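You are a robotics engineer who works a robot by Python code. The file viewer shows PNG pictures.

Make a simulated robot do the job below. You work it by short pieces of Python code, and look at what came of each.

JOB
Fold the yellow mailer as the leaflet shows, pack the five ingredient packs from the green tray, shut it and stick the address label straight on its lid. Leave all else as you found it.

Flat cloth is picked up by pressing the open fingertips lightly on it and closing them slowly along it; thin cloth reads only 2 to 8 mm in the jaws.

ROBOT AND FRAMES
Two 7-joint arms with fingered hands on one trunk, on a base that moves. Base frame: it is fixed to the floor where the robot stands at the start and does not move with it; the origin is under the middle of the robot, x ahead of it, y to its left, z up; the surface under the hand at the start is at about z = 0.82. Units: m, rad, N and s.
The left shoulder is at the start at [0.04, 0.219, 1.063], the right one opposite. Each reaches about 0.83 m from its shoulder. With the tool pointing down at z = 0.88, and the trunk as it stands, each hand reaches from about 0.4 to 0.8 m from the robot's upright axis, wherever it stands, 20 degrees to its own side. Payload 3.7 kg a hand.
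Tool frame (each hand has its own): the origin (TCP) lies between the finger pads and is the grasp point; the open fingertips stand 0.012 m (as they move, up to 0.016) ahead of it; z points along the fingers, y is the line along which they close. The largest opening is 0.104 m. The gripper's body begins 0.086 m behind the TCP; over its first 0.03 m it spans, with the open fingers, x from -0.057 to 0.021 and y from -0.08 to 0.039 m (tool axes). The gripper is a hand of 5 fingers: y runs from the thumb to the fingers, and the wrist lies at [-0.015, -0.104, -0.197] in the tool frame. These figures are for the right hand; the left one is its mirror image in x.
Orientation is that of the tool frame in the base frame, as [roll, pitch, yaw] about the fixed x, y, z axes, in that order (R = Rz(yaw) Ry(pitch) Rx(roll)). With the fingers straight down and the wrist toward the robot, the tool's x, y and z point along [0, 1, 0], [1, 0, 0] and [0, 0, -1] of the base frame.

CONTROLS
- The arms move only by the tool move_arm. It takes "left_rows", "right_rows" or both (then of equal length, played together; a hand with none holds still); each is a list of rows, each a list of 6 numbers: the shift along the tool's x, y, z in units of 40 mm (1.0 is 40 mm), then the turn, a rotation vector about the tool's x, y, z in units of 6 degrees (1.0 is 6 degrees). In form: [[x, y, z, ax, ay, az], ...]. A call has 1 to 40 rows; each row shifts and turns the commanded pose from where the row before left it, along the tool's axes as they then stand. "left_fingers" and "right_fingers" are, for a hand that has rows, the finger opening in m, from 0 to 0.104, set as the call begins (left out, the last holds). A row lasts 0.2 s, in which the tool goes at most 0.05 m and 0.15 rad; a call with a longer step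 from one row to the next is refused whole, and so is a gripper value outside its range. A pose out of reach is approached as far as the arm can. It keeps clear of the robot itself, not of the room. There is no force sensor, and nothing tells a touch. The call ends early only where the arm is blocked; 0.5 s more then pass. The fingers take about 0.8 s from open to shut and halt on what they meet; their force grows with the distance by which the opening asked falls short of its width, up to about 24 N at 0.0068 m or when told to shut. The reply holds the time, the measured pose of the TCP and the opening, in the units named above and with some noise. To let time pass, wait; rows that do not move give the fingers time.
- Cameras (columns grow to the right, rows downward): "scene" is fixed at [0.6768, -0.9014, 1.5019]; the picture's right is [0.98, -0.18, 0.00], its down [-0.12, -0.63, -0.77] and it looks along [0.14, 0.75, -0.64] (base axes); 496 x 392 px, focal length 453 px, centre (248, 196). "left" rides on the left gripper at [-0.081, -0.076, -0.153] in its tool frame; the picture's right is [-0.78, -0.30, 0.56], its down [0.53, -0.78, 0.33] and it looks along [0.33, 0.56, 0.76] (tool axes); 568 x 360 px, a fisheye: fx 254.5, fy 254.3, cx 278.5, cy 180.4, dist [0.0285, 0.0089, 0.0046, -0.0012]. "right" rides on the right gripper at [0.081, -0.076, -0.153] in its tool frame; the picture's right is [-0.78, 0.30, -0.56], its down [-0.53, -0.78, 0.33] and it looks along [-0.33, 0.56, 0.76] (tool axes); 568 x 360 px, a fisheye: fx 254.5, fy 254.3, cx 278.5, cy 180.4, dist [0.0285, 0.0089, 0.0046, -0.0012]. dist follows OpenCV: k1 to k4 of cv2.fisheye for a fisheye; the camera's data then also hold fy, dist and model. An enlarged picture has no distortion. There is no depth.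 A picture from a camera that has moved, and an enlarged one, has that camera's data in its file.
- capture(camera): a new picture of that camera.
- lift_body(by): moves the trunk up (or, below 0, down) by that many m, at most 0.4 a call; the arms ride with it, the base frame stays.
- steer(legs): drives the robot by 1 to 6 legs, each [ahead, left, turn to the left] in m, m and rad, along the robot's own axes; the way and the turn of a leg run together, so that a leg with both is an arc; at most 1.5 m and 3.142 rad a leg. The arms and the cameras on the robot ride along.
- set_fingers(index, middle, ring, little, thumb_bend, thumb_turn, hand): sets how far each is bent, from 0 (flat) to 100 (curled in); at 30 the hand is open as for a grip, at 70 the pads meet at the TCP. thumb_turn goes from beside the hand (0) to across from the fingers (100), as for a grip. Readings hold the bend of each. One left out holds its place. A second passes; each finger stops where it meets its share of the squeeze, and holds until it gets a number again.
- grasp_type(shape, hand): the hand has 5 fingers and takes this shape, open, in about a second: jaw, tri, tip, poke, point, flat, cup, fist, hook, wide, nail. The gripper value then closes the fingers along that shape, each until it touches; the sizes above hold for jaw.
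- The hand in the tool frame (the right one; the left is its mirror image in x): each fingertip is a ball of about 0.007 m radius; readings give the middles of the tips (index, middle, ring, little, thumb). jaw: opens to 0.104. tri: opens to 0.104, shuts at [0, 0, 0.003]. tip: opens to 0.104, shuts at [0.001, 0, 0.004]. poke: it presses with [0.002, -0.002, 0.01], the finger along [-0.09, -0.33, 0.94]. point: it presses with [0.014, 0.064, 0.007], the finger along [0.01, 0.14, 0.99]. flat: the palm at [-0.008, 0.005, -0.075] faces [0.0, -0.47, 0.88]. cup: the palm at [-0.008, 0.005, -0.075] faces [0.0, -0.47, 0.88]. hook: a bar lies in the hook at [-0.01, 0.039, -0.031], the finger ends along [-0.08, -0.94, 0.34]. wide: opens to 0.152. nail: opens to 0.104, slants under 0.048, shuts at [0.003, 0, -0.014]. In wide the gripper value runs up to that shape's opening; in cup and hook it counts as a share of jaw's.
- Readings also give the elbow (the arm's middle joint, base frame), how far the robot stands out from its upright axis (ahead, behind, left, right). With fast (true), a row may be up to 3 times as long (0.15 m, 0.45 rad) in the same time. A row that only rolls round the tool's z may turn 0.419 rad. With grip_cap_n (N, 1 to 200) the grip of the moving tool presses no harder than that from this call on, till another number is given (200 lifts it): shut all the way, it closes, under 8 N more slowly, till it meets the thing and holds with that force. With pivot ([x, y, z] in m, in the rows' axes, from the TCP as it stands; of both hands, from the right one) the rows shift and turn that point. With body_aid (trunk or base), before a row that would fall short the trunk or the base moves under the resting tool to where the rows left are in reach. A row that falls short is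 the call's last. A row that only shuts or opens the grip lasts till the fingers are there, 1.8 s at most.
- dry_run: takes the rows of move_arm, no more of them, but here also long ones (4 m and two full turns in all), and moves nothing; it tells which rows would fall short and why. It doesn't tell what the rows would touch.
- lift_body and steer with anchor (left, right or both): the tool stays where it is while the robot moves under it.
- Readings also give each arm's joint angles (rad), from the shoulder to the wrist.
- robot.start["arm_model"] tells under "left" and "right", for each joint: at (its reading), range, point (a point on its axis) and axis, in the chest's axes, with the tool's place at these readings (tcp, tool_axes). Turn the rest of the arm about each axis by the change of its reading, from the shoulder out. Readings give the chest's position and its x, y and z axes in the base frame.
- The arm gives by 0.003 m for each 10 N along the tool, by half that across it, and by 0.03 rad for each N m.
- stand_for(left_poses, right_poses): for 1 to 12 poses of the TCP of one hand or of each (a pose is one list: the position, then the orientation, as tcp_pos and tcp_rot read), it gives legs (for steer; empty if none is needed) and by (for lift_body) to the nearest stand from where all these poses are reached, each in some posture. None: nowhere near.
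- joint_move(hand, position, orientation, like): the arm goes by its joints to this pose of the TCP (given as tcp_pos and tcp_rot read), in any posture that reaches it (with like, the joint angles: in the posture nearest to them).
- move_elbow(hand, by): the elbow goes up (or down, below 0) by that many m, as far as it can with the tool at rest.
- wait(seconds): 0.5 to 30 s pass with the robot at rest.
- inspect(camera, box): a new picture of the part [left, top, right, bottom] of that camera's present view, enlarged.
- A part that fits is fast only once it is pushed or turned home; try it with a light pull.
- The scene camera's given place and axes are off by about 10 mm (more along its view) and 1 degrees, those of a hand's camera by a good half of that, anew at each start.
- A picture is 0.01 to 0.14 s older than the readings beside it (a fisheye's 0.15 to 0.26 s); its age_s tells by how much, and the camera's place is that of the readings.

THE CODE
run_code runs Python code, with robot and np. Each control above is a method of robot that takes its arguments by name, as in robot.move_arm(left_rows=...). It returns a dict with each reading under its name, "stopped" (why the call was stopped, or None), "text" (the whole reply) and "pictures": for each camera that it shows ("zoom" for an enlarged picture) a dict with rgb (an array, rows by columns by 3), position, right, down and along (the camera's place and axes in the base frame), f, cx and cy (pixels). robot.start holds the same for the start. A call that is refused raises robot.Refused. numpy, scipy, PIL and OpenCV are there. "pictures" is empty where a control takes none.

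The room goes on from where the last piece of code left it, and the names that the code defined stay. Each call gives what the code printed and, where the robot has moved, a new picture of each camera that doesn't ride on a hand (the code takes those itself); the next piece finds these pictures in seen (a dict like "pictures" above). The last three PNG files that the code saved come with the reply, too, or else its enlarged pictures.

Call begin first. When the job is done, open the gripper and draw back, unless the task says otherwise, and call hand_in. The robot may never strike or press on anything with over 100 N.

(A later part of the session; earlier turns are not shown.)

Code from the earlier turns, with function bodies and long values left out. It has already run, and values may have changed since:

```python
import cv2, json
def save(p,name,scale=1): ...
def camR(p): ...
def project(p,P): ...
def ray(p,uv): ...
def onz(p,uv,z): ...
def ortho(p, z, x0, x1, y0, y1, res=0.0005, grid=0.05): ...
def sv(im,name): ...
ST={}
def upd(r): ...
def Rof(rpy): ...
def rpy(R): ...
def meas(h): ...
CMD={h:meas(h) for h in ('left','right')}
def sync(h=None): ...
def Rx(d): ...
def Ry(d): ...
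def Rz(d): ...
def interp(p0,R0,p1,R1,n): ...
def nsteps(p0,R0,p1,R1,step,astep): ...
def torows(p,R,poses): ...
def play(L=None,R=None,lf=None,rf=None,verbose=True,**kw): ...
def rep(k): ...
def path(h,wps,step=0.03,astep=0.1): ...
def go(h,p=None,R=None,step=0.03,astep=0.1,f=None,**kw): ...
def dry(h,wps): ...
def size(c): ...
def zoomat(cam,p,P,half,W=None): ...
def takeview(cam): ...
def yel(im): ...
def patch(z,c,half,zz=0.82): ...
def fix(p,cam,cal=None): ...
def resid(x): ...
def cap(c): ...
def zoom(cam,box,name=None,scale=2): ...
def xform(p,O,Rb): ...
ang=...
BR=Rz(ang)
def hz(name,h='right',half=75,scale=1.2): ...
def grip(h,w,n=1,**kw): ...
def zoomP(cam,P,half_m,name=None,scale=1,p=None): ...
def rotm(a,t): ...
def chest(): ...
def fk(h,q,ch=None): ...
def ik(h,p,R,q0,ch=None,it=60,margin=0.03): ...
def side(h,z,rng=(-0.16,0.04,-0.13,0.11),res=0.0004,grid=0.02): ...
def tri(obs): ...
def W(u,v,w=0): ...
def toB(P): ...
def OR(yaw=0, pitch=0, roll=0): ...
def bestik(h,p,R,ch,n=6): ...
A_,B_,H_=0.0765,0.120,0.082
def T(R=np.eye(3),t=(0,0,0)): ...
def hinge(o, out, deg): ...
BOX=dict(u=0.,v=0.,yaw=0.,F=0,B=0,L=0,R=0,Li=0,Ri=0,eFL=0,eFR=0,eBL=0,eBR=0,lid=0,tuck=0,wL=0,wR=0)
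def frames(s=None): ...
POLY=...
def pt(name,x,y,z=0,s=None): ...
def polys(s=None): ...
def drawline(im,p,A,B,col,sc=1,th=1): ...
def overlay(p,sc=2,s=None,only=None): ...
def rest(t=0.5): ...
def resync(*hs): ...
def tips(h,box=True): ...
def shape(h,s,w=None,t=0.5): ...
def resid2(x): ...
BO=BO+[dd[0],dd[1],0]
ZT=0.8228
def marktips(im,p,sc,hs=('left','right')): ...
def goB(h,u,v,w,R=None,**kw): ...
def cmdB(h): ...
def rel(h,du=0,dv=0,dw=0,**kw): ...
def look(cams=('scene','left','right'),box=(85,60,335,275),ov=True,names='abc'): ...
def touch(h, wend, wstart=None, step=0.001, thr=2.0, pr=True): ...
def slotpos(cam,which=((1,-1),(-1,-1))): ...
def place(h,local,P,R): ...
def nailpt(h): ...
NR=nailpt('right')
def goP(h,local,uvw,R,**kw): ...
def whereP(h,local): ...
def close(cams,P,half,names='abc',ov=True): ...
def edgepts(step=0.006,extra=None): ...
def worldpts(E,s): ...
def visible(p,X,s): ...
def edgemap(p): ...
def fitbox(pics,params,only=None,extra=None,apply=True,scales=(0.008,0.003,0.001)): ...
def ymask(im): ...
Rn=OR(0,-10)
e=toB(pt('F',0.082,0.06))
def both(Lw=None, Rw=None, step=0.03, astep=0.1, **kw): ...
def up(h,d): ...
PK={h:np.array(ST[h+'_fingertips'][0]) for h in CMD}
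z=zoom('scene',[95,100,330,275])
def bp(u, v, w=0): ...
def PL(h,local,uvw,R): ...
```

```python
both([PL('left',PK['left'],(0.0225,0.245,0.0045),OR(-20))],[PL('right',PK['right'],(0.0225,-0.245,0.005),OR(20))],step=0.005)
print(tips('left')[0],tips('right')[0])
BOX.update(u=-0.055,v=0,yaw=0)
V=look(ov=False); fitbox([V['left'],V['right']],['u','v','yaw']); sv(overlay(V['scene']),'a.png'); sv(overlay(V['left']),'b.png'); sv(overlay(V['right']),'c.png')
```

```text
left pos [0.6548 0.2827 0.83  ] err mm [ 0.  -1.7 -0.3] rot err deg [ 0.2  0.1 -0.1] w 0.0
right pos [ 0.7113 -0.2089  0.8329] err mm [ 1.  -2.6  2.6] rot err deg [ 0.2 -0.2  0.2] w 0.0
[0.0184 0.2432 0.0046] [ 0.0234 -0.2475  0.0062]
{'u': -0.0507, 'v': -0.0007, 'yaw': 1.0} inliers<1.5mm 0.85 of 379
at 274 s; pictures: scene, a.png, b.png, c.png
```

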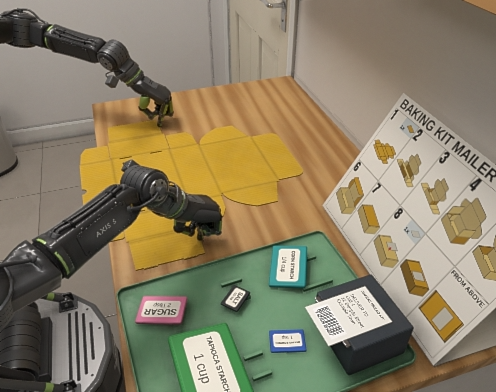

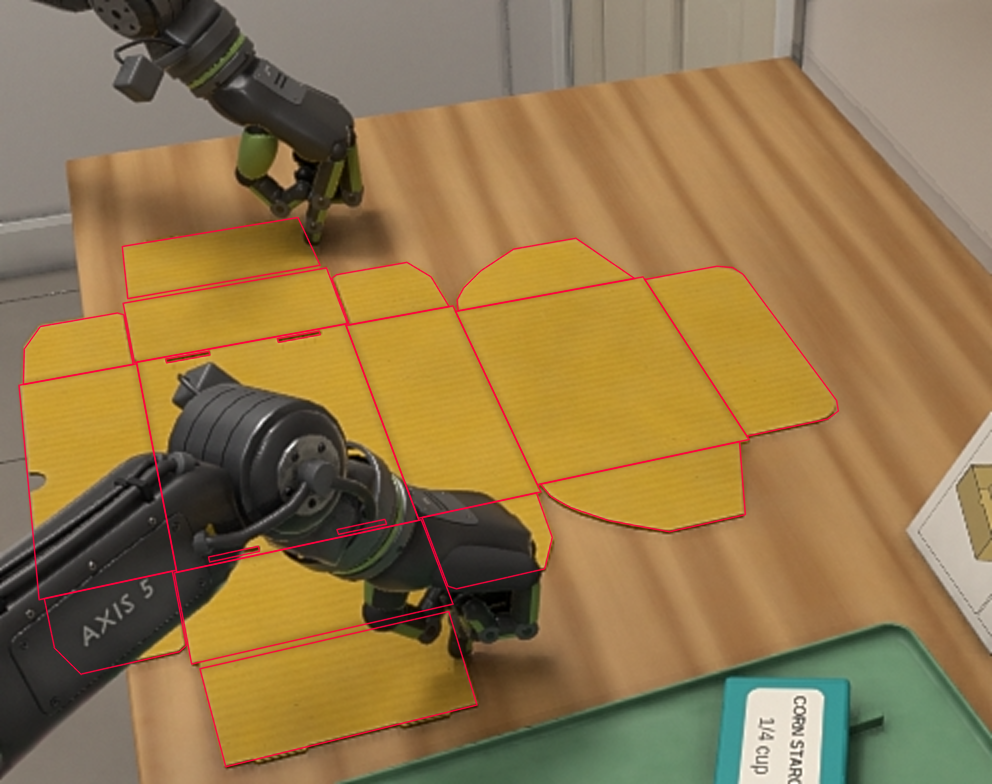

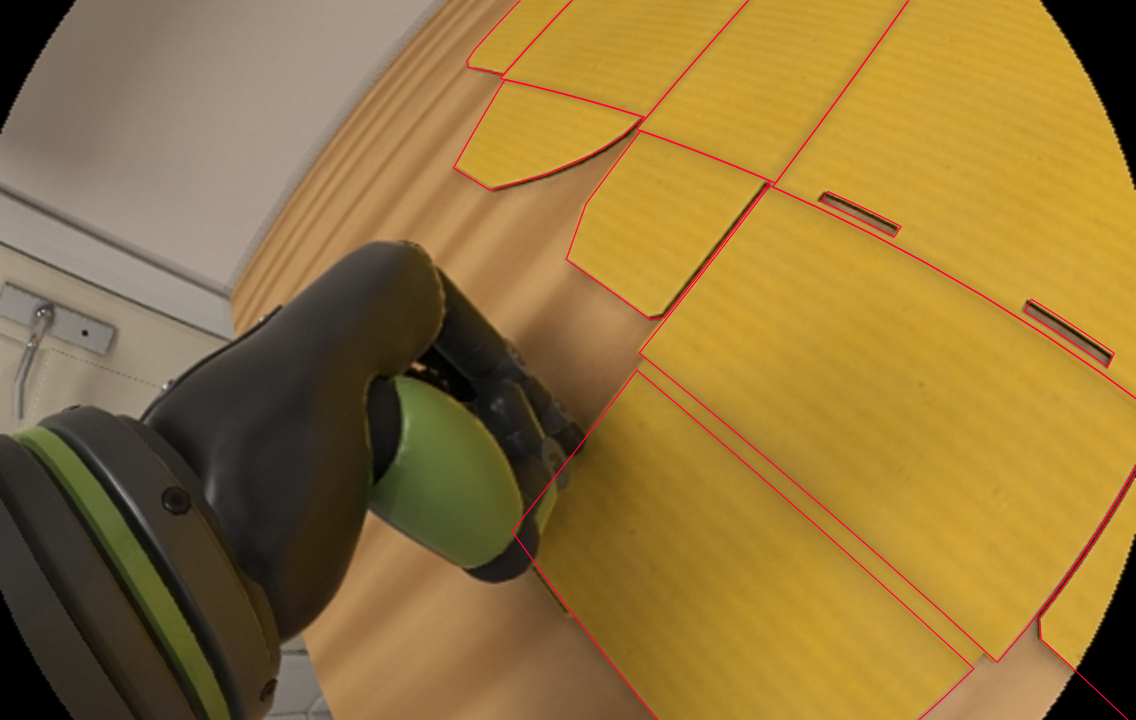

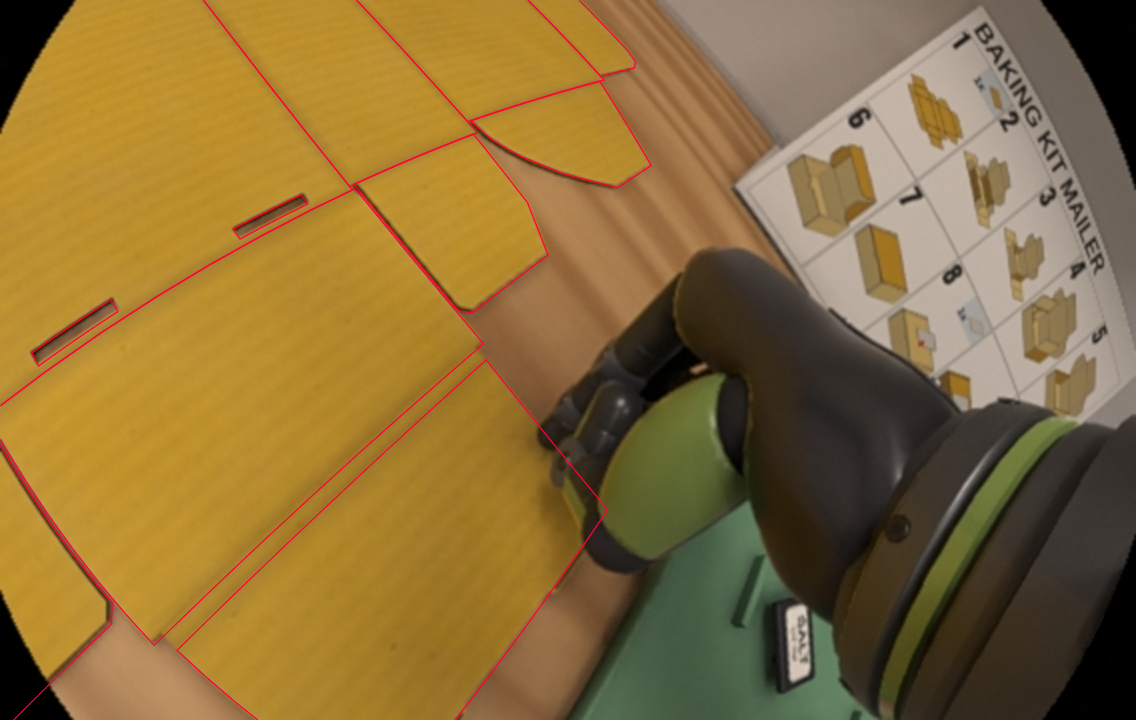

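```python
from scipy.optimize import brentq
MCP=np.array([[0.010,0.030,-0.077],[-0.011,0.032,-0.075],[-0.029,0.028,-0.077],[-0.044,0.020,-0.080]])
LK=[(0.045,0.026,0.015),(0.047,0.029,0.016),(0.045,0.027,0.015),(0.036,0.021,0.014)]
def chain(M,Tp,Ls,bdir,k=0.6):
    D=np.linalg.norm(Tp-M)
    def pl(a):
        an=np.array([0,a,a*(1+k)]); P=np.cumsum(np.array(Ls)[:,None]*np.stack([np.cos(an),-np.sin(an)],1),0); return P
    f=lambda a:np.linalg.norm(pl(a)[-1])-D
    a=0 if f(0)<=0 else (brentq(f,0,2.0) if f(2.0)<0 else 2.0)
    P=pl(a); ph=np.arctan2(P[-1,1],P[-1,0]); c,s=np.cos(-ph),np.sin(-ph); P=P@np.array([[c,s],[-s,c]])*(D/np.linalg.norm(P[-1]))
    e1=(Tp-M)/D; e2=bdir-e1*(bdir@e1); e2/=np.linalg.norm(e2)
    return [M]+[M+e1*x+e2*y for x,y in P]
def handmodel(h,tp=None,kt=None):
    tp=np.array(ST[h+'_fingertips'] if tp is None else tp,float).copy(); m=np.array([-1,1,1]) if h=='left' else np.ones(3); tp=tp*m
    S=[]
    def caps(a,b,r,name,r2=None):
        a=np.array(a,float);b=np.array(b,float); n=max(1,int(np.linalg.norm(b-a)/(0.6*r))); r2=r2 or r
        for i in range(n+1): S.append((*(a+(b-a)*i/n)*m,r+(r2-r)*i/n,name))
    for i,nm in enumerate(['index','middle','ring','little']):
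        e=tp[i]-MCP[i]; J=chain(MCP[i],tp[i],LK[i],np.array([0,e[2],-e[1]]))
        caps(J[0],J[1],0.0085,nm+'1'); caps(J[1],J[2],0.0078,nm+'2'); caps(J[2],J[3],0.007,nm+'3')
        caps([-0.015+(MCP[i][0]+0.017)*0.55,-0.045,-0.113],MCP[i]+[0,-0.004,-0.003],0.017,'palm',0.011)
    C=np.array([0.006,-0.028,-0.097]); e=tp[4]-C
    if kt is None: kt=4 if (np.linalg.norm(e)<0.09 and tp[4][1]<-0.01 and tp[4][0]<0.015) else 0.9
    if kt==4:
        ip=tp[4]+[0,-0.0215,-0.007]; J=[C,C+(ip-C)*0.6+[0,-0.004,0],ip,tp[4]]
    else: J=chain(C,tp[4],(0.049,0.035,0.02),np.array([0.3,-e[2],e[1]]) if tp[4][0]<0.03 else np.array([1.,-0.5,-0.3]),kt)
    caps(J[0],J[1],0.017,'thumb1',0.012); caps(J[1],J[2],0.009,'thumb2'); caps(J[2],J[3],0.008,'thumb3')
    caps([-0.015,-0.068,-0.150],[-0.015,-0.104,-0.197],0.04,'wrist',0.048)
    caps([-0.015,-0.05,-0.125],[-0.015,-0.06,-0.14],0.026,'wrist')
    caps([0.086,-0.085,-0.165],[0.086,-0.085,-0.166],0.022,'cam'); caps([0.086,-0.085,-0.165],[0.0,-0.08,-0.165],0.01,'cam')
    return np.array([s[:4] for s in S]),np.array([s[4] for s in S])
def polydist(Q,P):
    P=np.array(P,float); A=P; Bv=np.roll(P,-1,0)-P
    d=Q[:,None,:2]-A[None]; t=np.clip((d*Bv).sum(2)/(Bv*Bv).sum(1),0,1); de=np.linalg.norm(d-t[...,None]*Bv,axis=2).min(1)
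    cr=Bv[None,:,0]*d[...,1]-Bv[None,:,1]*d[...,0]; ins=(cr>=0).all(1)|(cr<=0).all(1)
    return np.hypot(np.where(ins,0,de),Q[:,2]+0.001)-0.001
UE=-0.162
def clear(hm,pose,s=None,skip=(),thr=0.006,table=True):
    S,N=hm; X=pose[0]+S[:,:3]@pose[1].T; Fm=frames(s); out={}
    for k,P in POLY.items():
        if k in skip: continue
        Q=(X-Fm[k][:3,3])@Fm[k][:3,:3]; d=polydist(Q,P)-S[:,3]
        for n in set(N[d<thr]): out[str(n)+'-'+k]=round(float(d[N==n].min())*1000,1)
    if table:
        Q=(X-BO)@BR-[0,0,ZT]; d=np.hypot(np.maximum(UE-Q[:,0],0),np.maximum(Q[:,2]+0.002,0))-S[:,3]
        for n in set(N[d<thr]): out[str(n)+'-table']=round(float(d[N==n].min())*1000,1)
    return out
def hh(hmL,pL,hmR,pR):
    X=pL[0]+hmL[0][:,:3]@pL[1].T; Y=pR[0]+hmR[0][:,:3]@pR[1].T
    d=np.linalg.norm(X[:,None]-Y[None],axis=2)-hmL[0][:,3][:,None]-hmR[0][:,3][None]; i,j=np.unravel_index(d.argmin(),d.shape)
    return round(float(d.min())*1000),str(hmL[1][i]),str(hmR[1][j])
def drawhand(im,p,sc,hm,pose,col=(0,255,255)):
    X=pose[0]+hm[0][:,:3]@pose[1].T
    for P,r in zip(X,hm[0][:,3]):
        if (P-p['position'])@p['along']<0.03: continue
        uv=project(p,P)[0]*sc; rr=np.linalg.norm(project(p,P+r*p['right'])[0]*sc-uv)
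        if np.abs(uv).max()<1e4: cv2.circle(im,(int(uv[0]*8),int(uv[1]*8)),int(rr*8),col,1,cv2.LINE_AA,3)
    return im
both([up('left',0.08)],[up('right',0.08)])
shape('left','jaw',0.104,t=0); shape('right','nail',0.046,1.0); upd(robot.set_fingers(index=100,hand='right')); rest(2.0)
z=zoom('scene',[85,30,305,260]); im=overlay(z,2.4,only=['x'])
for h in CMD: drawhand(im,z,2.4,handmodel(h),meas(h))
sv(im,'a.png'); print(ST['right_fingertips'])
```

```text
left pos [0.6525 0.2828 0.91  ] err mm [-2.3 -1.6 -0.3] rot err deg [ 0.2  0.2 -0.1] w 0.0
right pos [ 0.7138 -0.2094  0.913 ] err mm [ 3.5 -3.1  2.7] rot err deg [ 0.2 -0.2  0.2] w 0.0
[[0.0051, -0.0065, -0.0577], [-0.0092, -0.0034, -0.0471], [-0.0247, -0.0076, -0.0543], [-0.0371, -0.0077, -0.0618], [0.0011, -0.0308, -0.0138]]
at 283 s; pictures: scene, a.png
```

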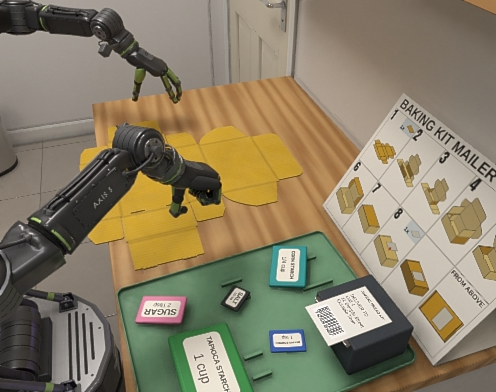

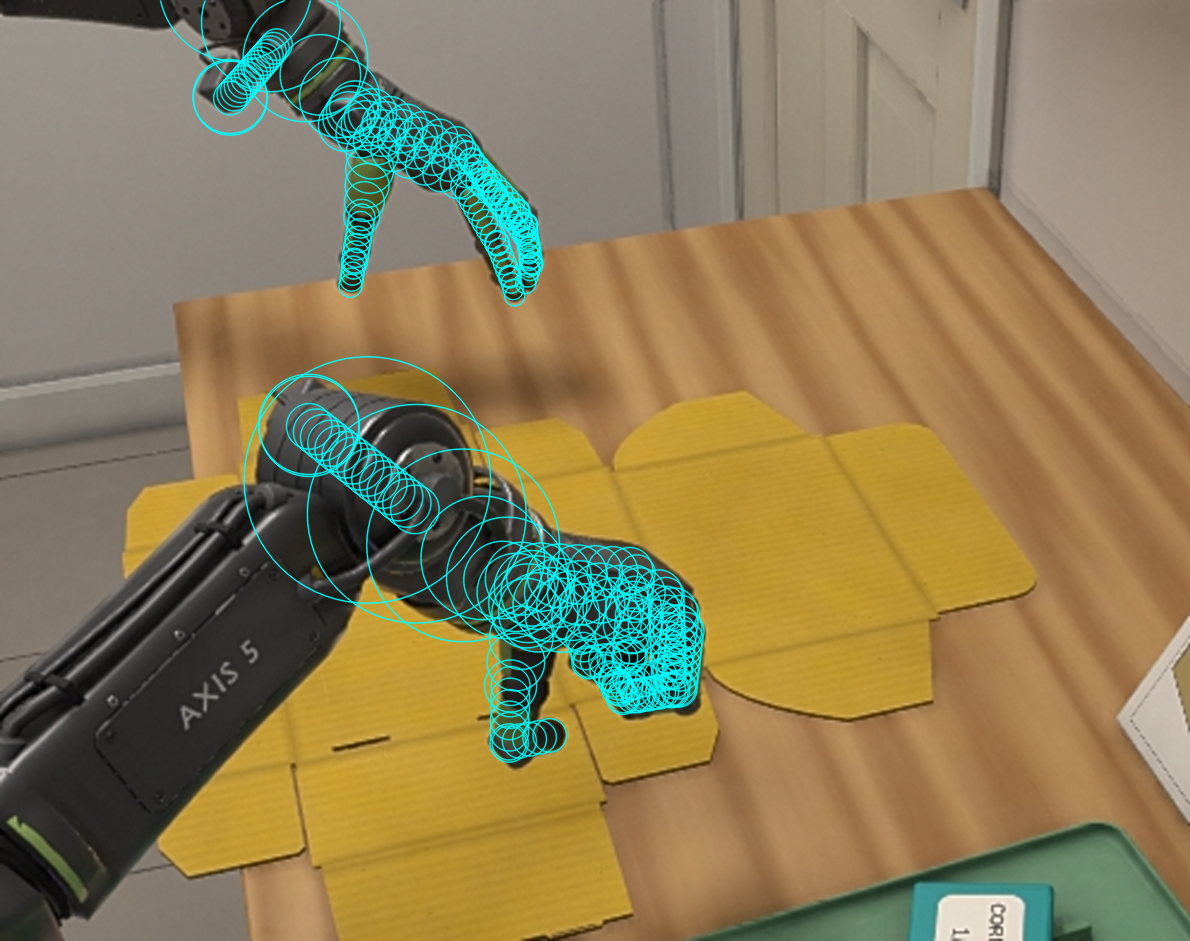

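```python
def robotB(): return toB([*ST['robot x, y, heading'][:2],ZT])[:2]
def drive(u,v,yaw=0,anchor=None):
    x,y,hd=ST['robot x, y, heading']; dh=np.radians(ang+yaw)-hd
    kw={'anchor':anchor} if anchor else {}
    legs=[]
    if abs(dh)>0.02: legs.append([0,0,float(dh)]); hd=hd+dh
    d=Rz(-np.degrees(hd))@(W(u,v)-[x,y,0]); legs.append([float(d[0]),float(d[1]),0])
    r=upd(robot.steer(legs=legs,**kw)); print('drive',r['stopped'],robotB(),np.degrees(ST['robot x, y, heading'][2])-ang)
    if not anchor: resync()
    return r
drive(-0.58,0)
def st(**k): s=dict(BOX); s.update(k); return s
TH=np.array(ST['right_fingertips'][4]); hmR=handmodel('right'); hmL=handmodel('left')
holdL=(W(*bp(0.025,0.04,0.012)),OR(-75))
def fpose(th,rho=0.071,gap=0.010,v=0.07,pitch=20,yaw=10):
    return place('right',TH,pt('F',rho,v,-gap,st(F=th)),OR(yaw,pitch))
for th in (0,15,30,45,60,75,90,105,120,135):
    P=fpose(th); print(th,toB(P[0]),clear(hmR,P,st(F=th)),clear(hmL,holdL,st(F=th),skip=['base'],table=False),hh(hmL,holdL,hmR,P))
P0=fpose(0,0.11,0.016)
print(dry('right',[(P0[0]+[0,0,0.1],P0[1]),P0,fpose(0),fpose(45),fpose(90),fpose(130)]))
print(dry('left',[holdL]))
```

```text
drive None [-0.5811  0.    ] 0.20773118478032515
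0 [-0.1636 -0.0686 -0.0124] {'thumb2-F': 2.9, 'thumb3-F': 0.0} {} (122, 'index2', 'middle1')
15 [-0.1637 -0.0686  0.0063] {'thumb3-F': 0.0} {} (122, 'index1', 'middle1')
30 [-0.1591 -0.0685  0.0244] {'thumb3-F': -0.0} {} (118, 'index1', 'middle1')
45 [-0.1499 -0.0684  0.0407] {'thumb3-F': 0.0} {} (111, 'index1', 'middle1')
60 [-0.1367 -0.0681  0.0541] {'thumb3-F': 0.0} {} (102, 'index1', 'middle1')
75 [-0.1206 -0.0679  0.0636] {'thumb3-F': 0.0} {} (92, 'palm', 'middle1')
90 [-0.1026 -0.0675  0.0686] {'thumb3-F': 0.0} {} (80, 'palm', 'index1')
105 [-0.0839 -0.0672  0.0687] {'thumb3-F': 0.0} {} (68, 'palm', 'index1')
120 [-0.0658 -0.0669  0.0641] {'thumb3-F': 0.0} {} (58, 'index1', 'index1')
135 [-0.0495 -0.0666  0.0548] {'thumb3-F': 0.0} {} (49, 'index1', 'index1')
every row is in reach
right fingertips at the last pose, as now bent (base frame): [[0.587, -0.038, 0.934], [0.597, -0.049, 0.925], [0.595, -0.067, 0.931], [0.595, -0.079, 0.937], [0.58, -0.044, 0.884]]
every row is in reach
left fingertips at the last pose, as now bent (base frame): [[0.644, 0.021, 0.83], [0.661, 0.022, 0.83], [0.677, 0.027, 0.834], [0.688, 0.038, 0.851], [0.608, 0.128, 0.832]]
at 285 s; pictures: scene
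```

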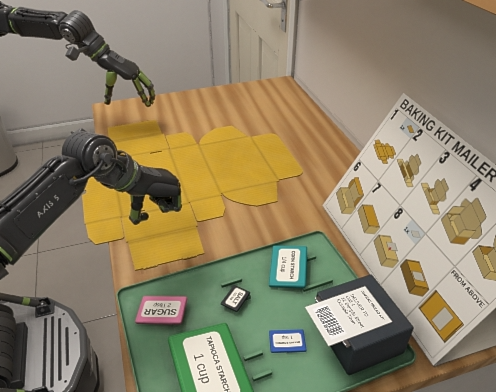

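```python
def hold(h,uv,R,press=0.004,wtouch=0.012,via=0.1):
    P=W(*bp(uv[0],uv[1],wtouch))
    go(h,P+[0,0,via],R,verbose=False); go(h,P+[0,0,0.012],R,step=0.02,verbose=False); resync(h); go(h,P+[0,0,0.002],R,step=0.005,verbose=False); go(h,P-[0,0,press],R,step=0.002)
hold('left',(0.005,0.035),OR(-80))
P0=fpose(0,0.11,0.016,v=0.045)
go('right',P0[0]+[0,0,0.10],P0[1]); go('right',*P0,step=0.02); resync('right')
go('right',*fpose(0,0.072,0.015,v=0.045),step=0.01)
play(R=[fpose(t,v=0.045) for t in np.arange(0,46,3)])
BOX['F']=45
V=look()
```

```text
left pos [0.6128 0.0668 0.834 ] err mm [2.3 1.  3.2] rot err deg [-0.2 -0.3  0.2] w 0.1024
right pos [ 0.4626 -0.0298  0.9058] err mm [-1.   0.1  1.4] rot err deg [ 0.  0. -0.] w 0.0357
right pos [ 0.4657 -0.0286  0.8056] err mm [2.1 1.3 1.2] rot err deg [0.  0.1 0.1] w 0.0357
right pos [ 0.5011 -0.0261  0.8047] err mm [-0.1 -1.1 -0.7] rot err deg [0.  0.1 0.1] w 0.0357
right pos [ 0.5128 -0.0251  0.8615] err mm [-3. -2. -2.] rot err deg [0.1 0.1 0.3] w 0.0366
at 303 s; pictures: scene, a.png, b.png, c.png
```

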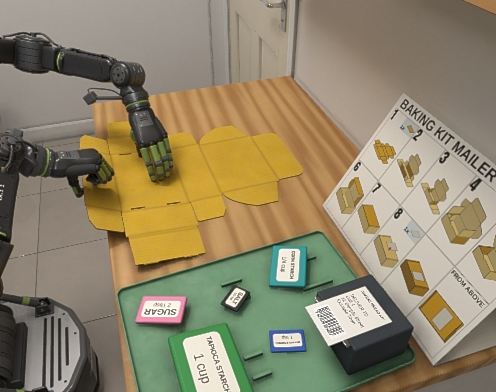

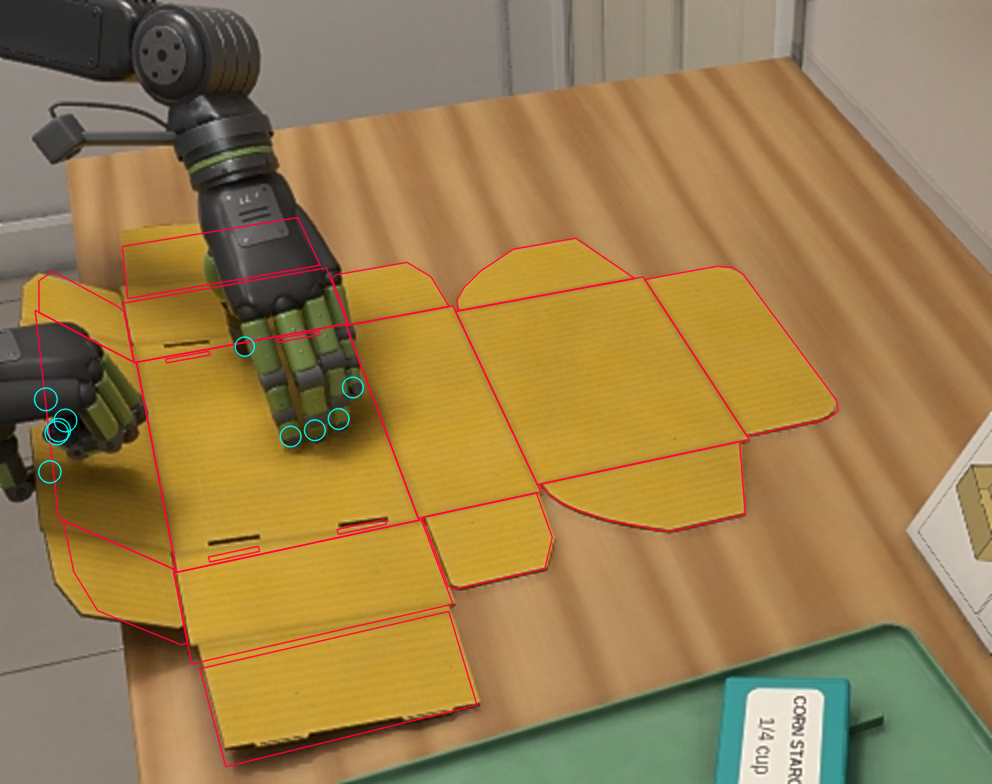

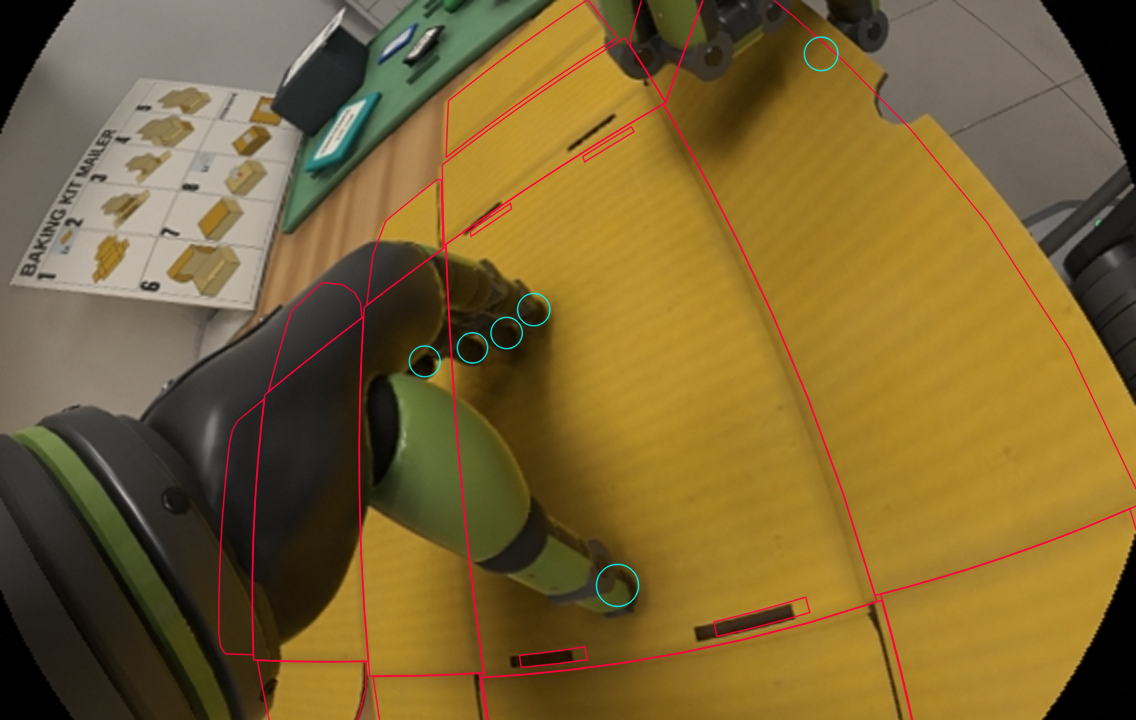

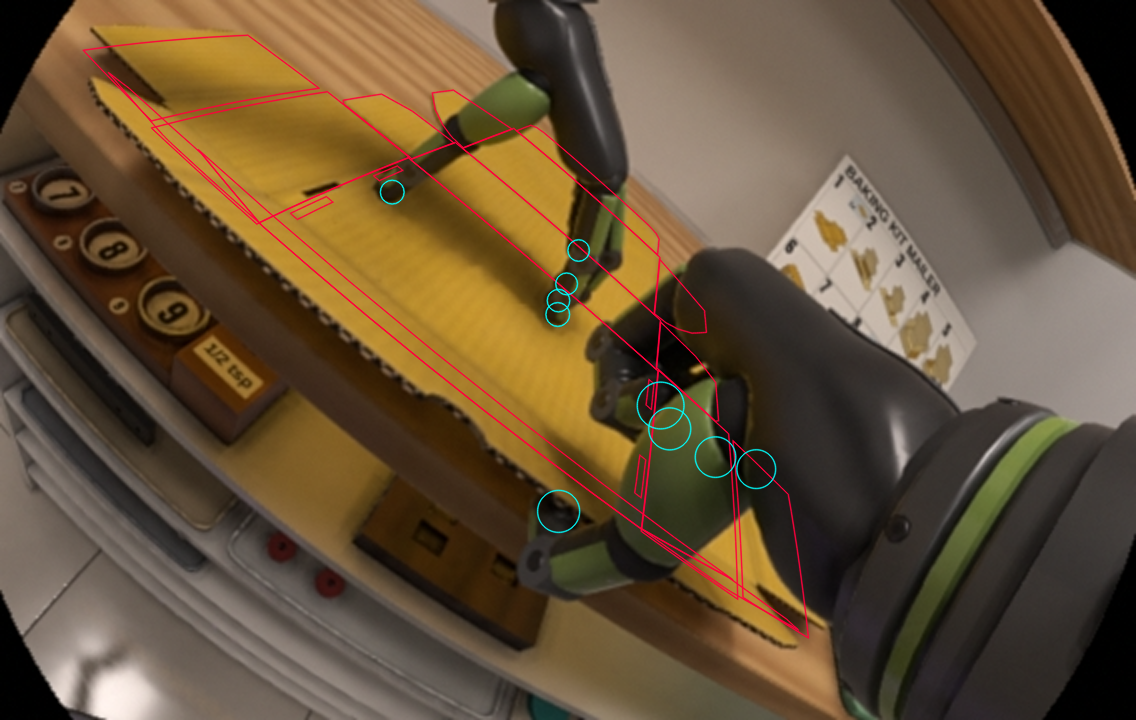

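```python
rep('left'); rep('right'); print(ST['left_fingertips'],tips('left'))
_fr=frames
def frames(s=None):
    s=s or BOX; Fm=_fr(s); t=s.get('tilt',0); dz=s.get('w',0); ro=s.get('roll',0)
    if t or dz or ro:
        b=Fm['base']; piv=A_ if t>=0 else -A_
        M=T(t=(0,0,dz))@b@T(t=(piv,0,0))@T(Ry(t)@Rx(ro))@T(t=(-piv,0,0))@np.linalg.inv(b)
        Fm={k:M@v for k,v in Fm.items()}
    return Fm
BOX.update(tilt=5,w=0,roll=0,B=5,F=28)
fitbox([V['scene'],V['left']],['u','v','yaw','tilt','F','B'])
sv(overlay(V['scene']),'a.png'); sv(overlay(V['left']),'b.png')
```

```text
left pos [0.6143 0.0651 0.8395] err mm [ 3.8 -0.7  8.7] rot err deg [-0.7 -0.7  0.3] w 0.1012
right pos [ 0.5128 -0.0251  0.8615] err mm [-3. -2. -2.] rot err deg [0.1 0.1 0.3] w 0.0366
[[-0.0058, 0.0588, 0.0026], [0.0112, 0.0584, 0.0039], [0.0281, 0.0598, -0.0003], [0.0426, 0.0544, -0.0179], [0.0006, -0.0599, 0.0018]] [[-0.0378 -0.0256  0.015 ]
 [-0.0212 -0.0222  0.0138]
 [-0.0043 -0.0205  0.0182]
 [ 0.0088 -0.0124  0.0358]
 [-0.0527  0.0923  0.014 ]]
{'u': -0.0483, 'v': -0.0008, 'yaw': 1.1, 'tilt': 4.6, 'F': 24.8, 'B': 4.0} inliers<1.5mm 0.69 of 826
at 303 s; pictures: a.png, b.png
```

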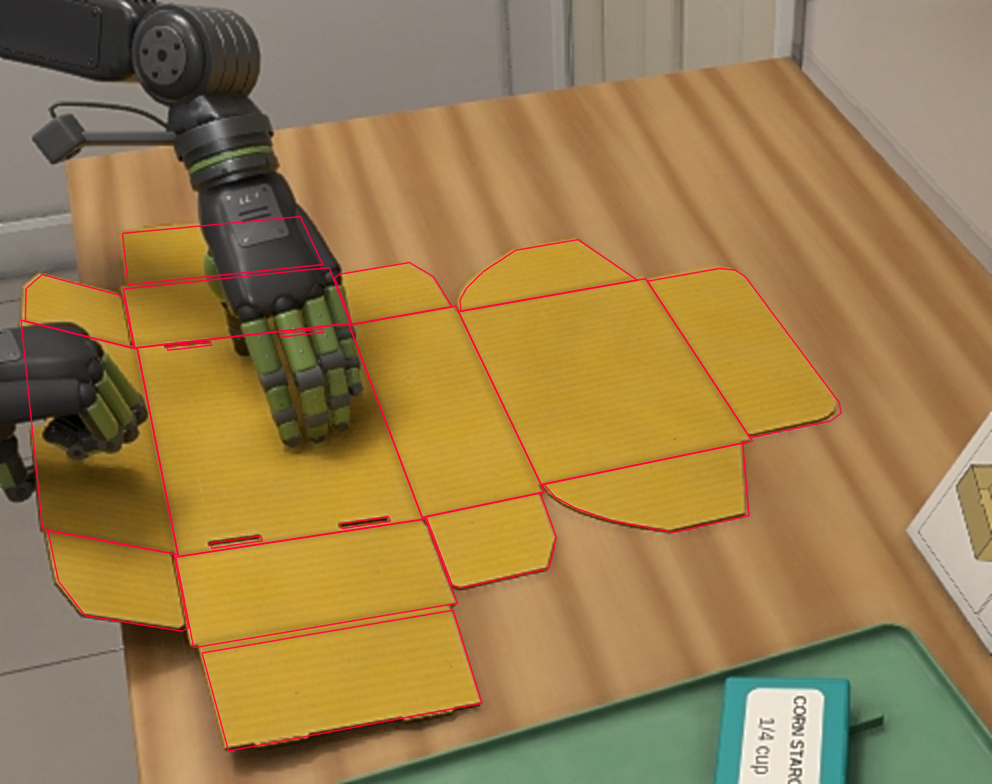

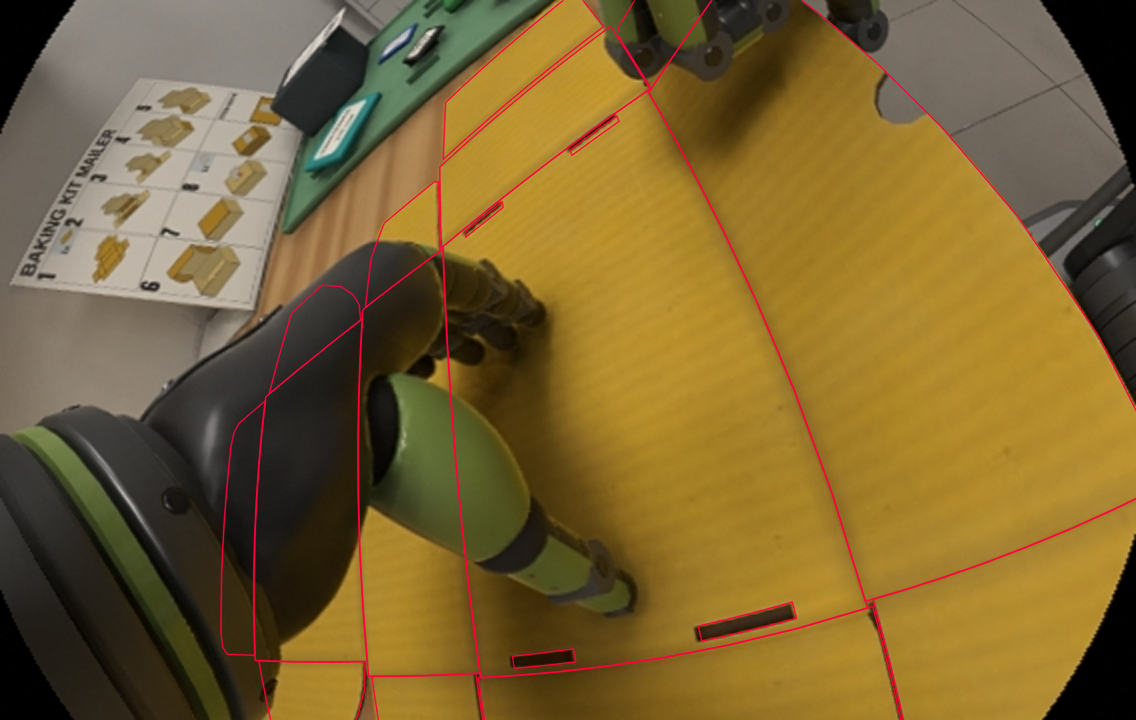

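```python
rel('left',0,0,-0.004,step=0.001); rep('right'); print(tips('right')[4],ST['right_fingertips'][4])
V={'scene':zoom('scene',[70,100,310,275]),'left':cap('left')}
BOX.update(tilt=2,B=2,F=30); fitbox([V['scene'],V['left']],['u','v','yaw','tilt','F','B'])
C=close(('scene','right','left'),tips('right',False)[4],0.05)
```

```text
left pos [0.6145 0.0679 0.8368] err mm [ 4.   2.1 10. ] rot err deg [-0.6 -0.5  0.3] w 0.0915
right pos [ 0.5135 -0.0264  0.8614] err mm [-2.3 -3.3 -2.1] rot err deg [ 0.1 -0.   0.1] w 0.0371
[-0.1882 -0.0514  0.0402] [0.0013, -0.0328, -0.0137]
{'u': -0.0486, 'v': -0.0016, 'yaw': 1.2, 'tilt': 3.0, 'F': 31.1, 'B': 2.5} inliers<1.5mm 0.71 of 827
at 306 s; pictures: scene, a.png, b.png, c.png
```

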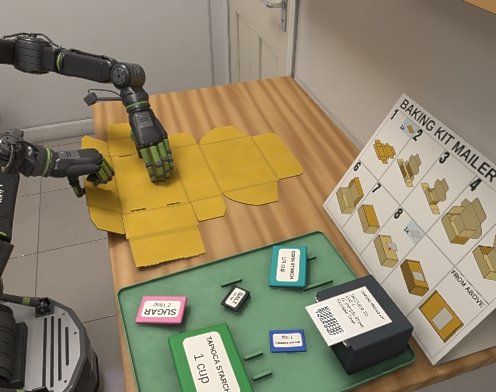

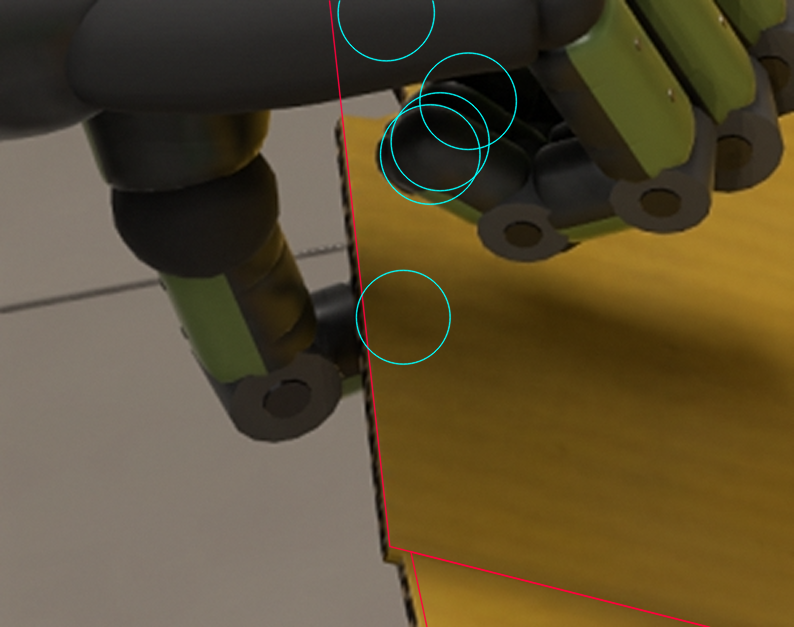

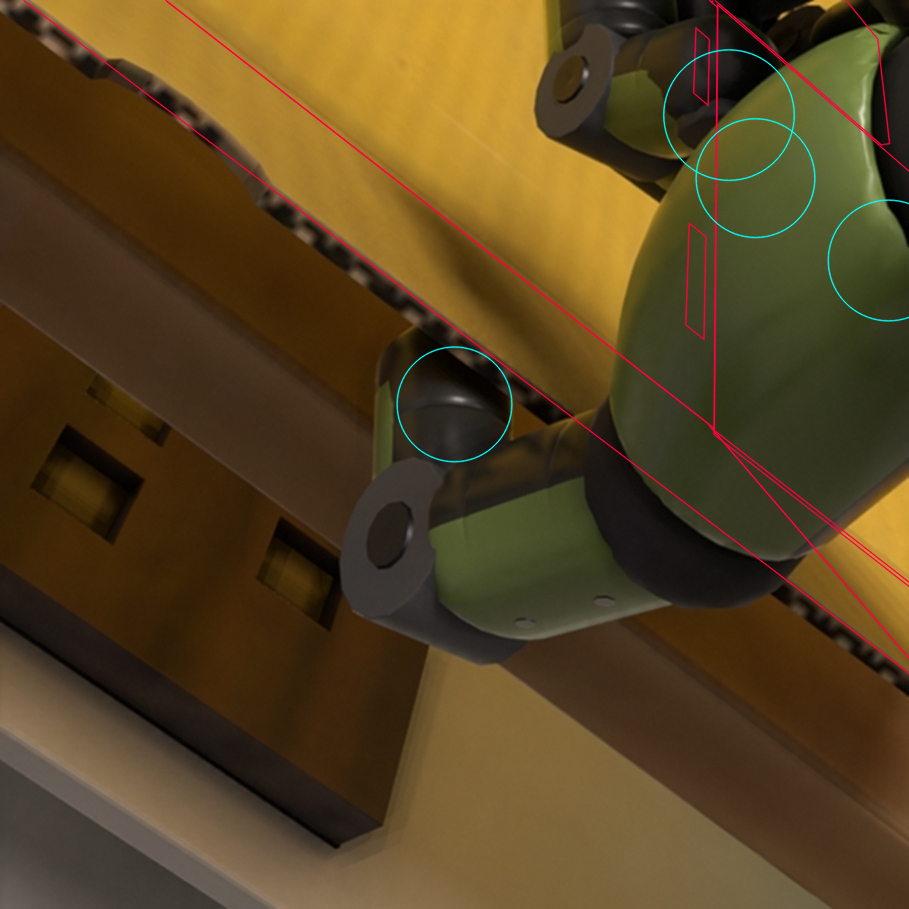

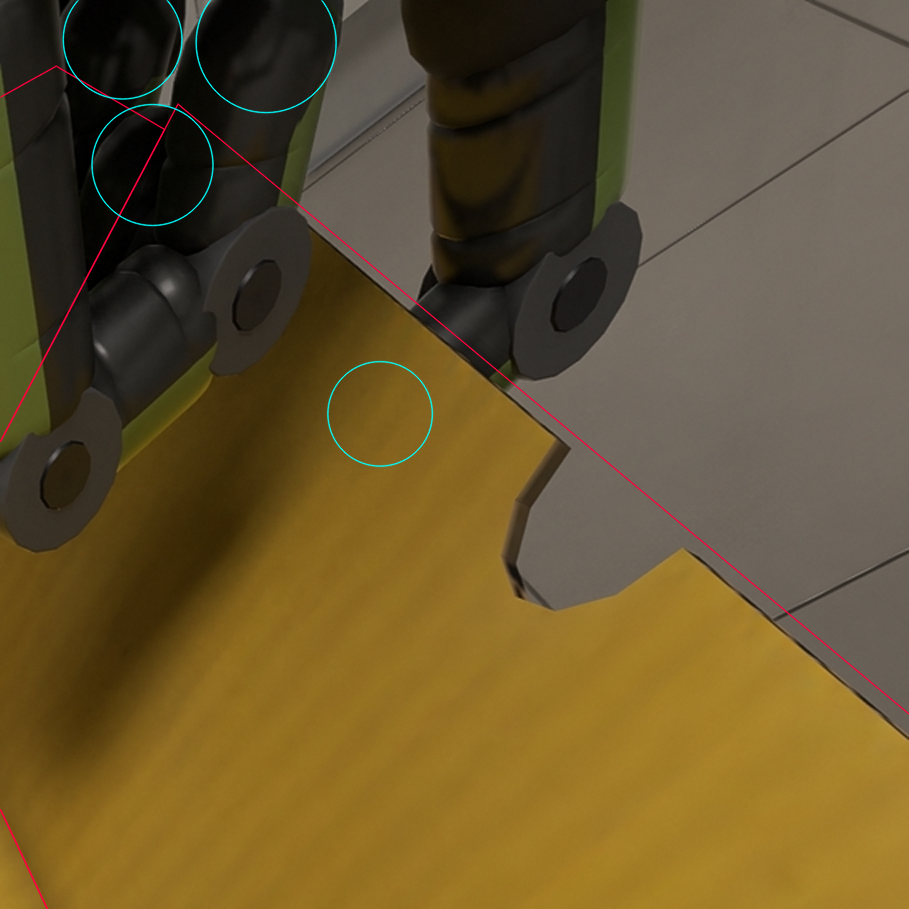

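```python
def fpose(th,rho=0.069,gap=0.010,v=0.045,pitch=20,yaw=10):
    return place('right',TH,pt('F',rho,v,-gap,st(F=th,tilt=0)),OR(yaw,pitch))
play(R=[fpose(t) for t in np.arange(47,78,2.)]); rep('left'); print(ST['left_fingertips'])
V={'scene':zoom('scene',[70,100,310,275]),'left':cap('left'),'right':cap('right')}
BOX.update(tilt=1,B=1,F=70); fitbox([V['scene'],V['left']],['u','v','yaw','tilt','F','B'])
def show(V):
    for (k,p),n in zip(V.items(),'abc'): sv(marktips(overlay(p),p,2),n+'.png')
show(V)
```

```text
right pos [ 0.5481 -0.0208  0.8835] err mm [-1.8 -0.9 -1.8] rot err deg [0.1 0.1 0.1] w 0.0367
left pos [0.6151 0.0677 0.8337] err mm [4.6 1.9 6.9] rot err deg [-0.6 -0.5  0.4] w 0.0902
[[-0.0058, 0.0588, 0.0026], [0.0114, 0.0594, 0.0029], [0.0281, 0.0598, -0.0003], [0.0429, 0.0557, -0.0173], [-0.0002, -0.057, 0.0016]]
{'u': -0.0482, 'v': -0.0017, 'yaw': 1.5, 'tilt': 0.8, 'F': 70.6, 'B': 0.4} inliers<1.5mm 0.59 of 796
at 312 s; pictures: scene, a.png, b.png, c.png
```

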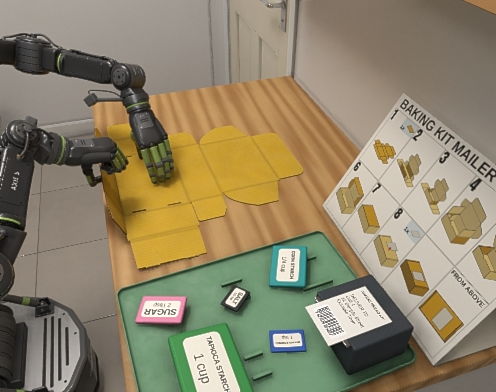

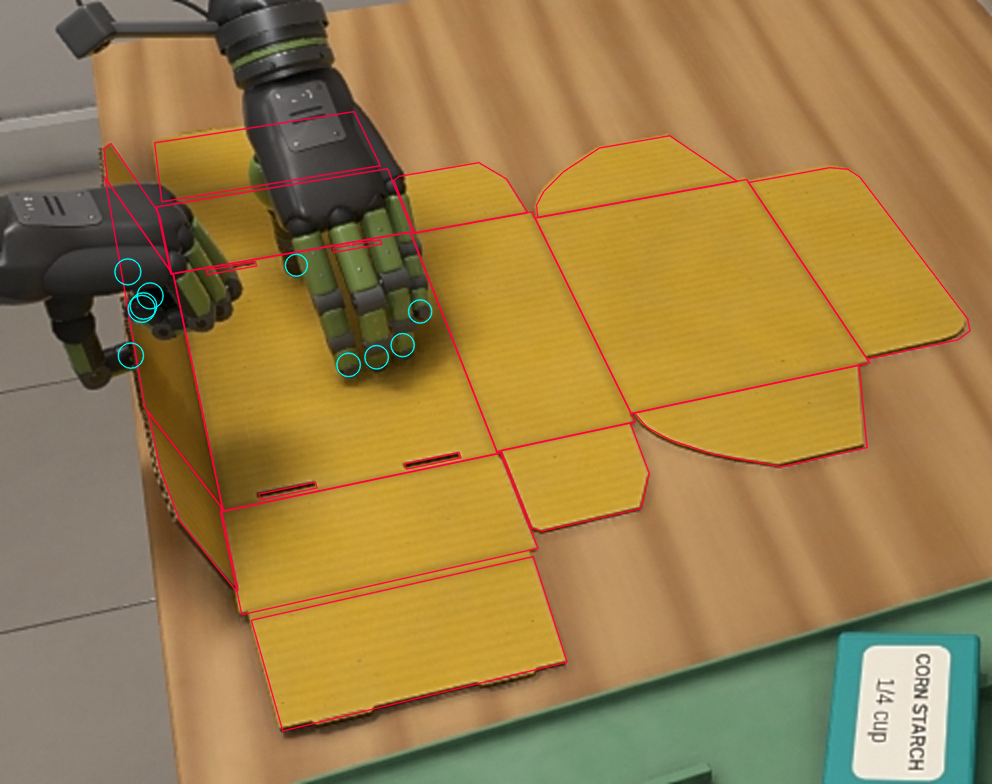

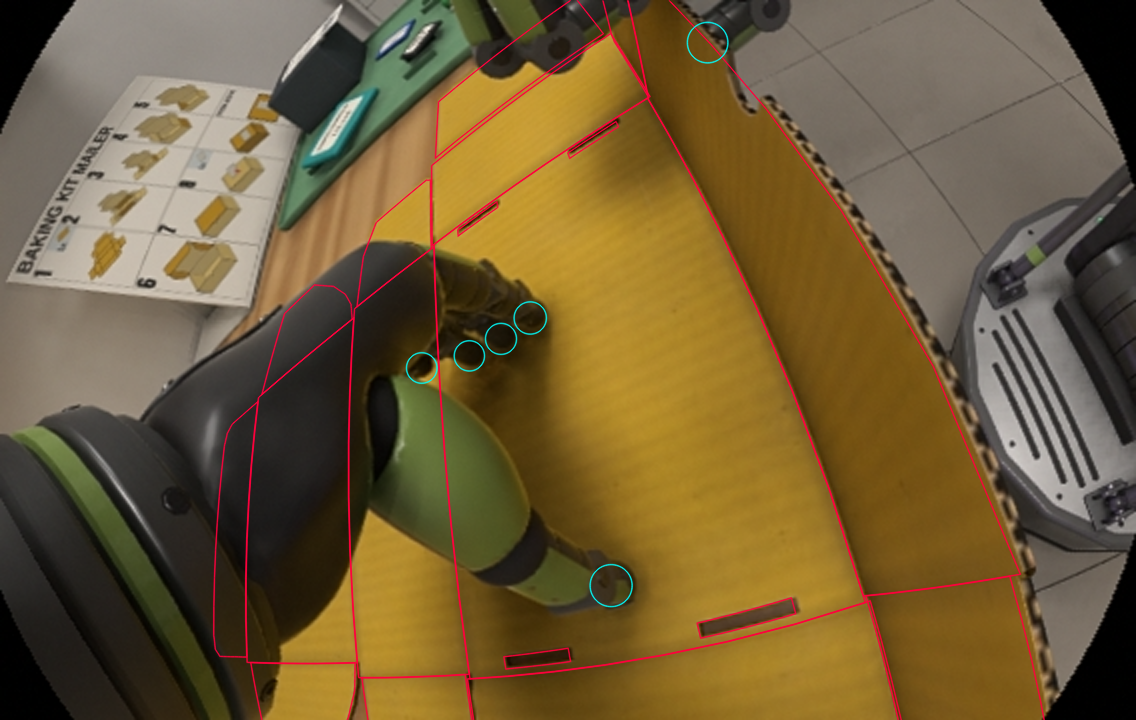

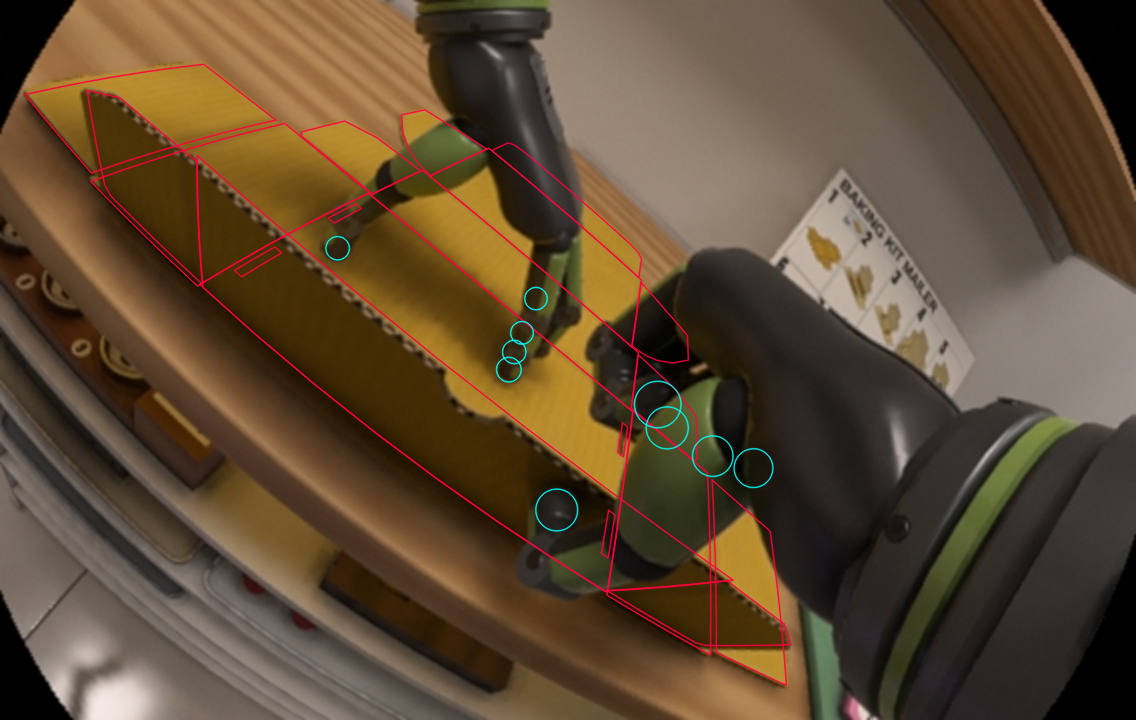

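```python
def views(box=(70,80,310,275)): return {'scene':zoom('scene',box),'left':cap('left'),'right':cap('right')}
play(R=[fpose(t) for t in np.arange(79,102,2.)]); rep('left')
V=views(); BOX.update(tilt=0,B=0,F=95); fitbox([V['scene'],V['left']],['u','v','yaw','F'])
play(R=[fpose(t) for t in np.arange(98,44,-4.)]); rest(1)
V=views(); BOX.update(F=70); fitbox([V['scene'],V['left']],['u','v','yaw','F'],scales=(0.02,0.008,0.003,0.001)); show(V)
```

```text
right pos [ 0.5753 -0.0169  0.8891] err mm [-3.8 -0.4 -0.9] rot err deg [0.2 0.  0.2] w 0.0369
left pos [0.6139 0.0663 0.8333] err mm [3.4 0.5 6.5] rot err deg [-0.9 -0.7  0.4] w 0.0938
{'u': -0.0486, 'v': -0.0032, 'yaw': 1.6, 'F': 96.1} inliers<1.5mm 0.55 of 816
right pos [ 0.5189 -0.0286  0.8624] err mm [-2.  -2.3 -0.7] rot err deg [0.  0.1 0.1] w 0.0358
{'u': -0.0484, 'v': -0.0029, 'yaw': 1.5, 'F': 61.8} inliers<1.5mm 0.60 of 805
at 323 s; pictures: scene, a.png, b.png, c.png
```

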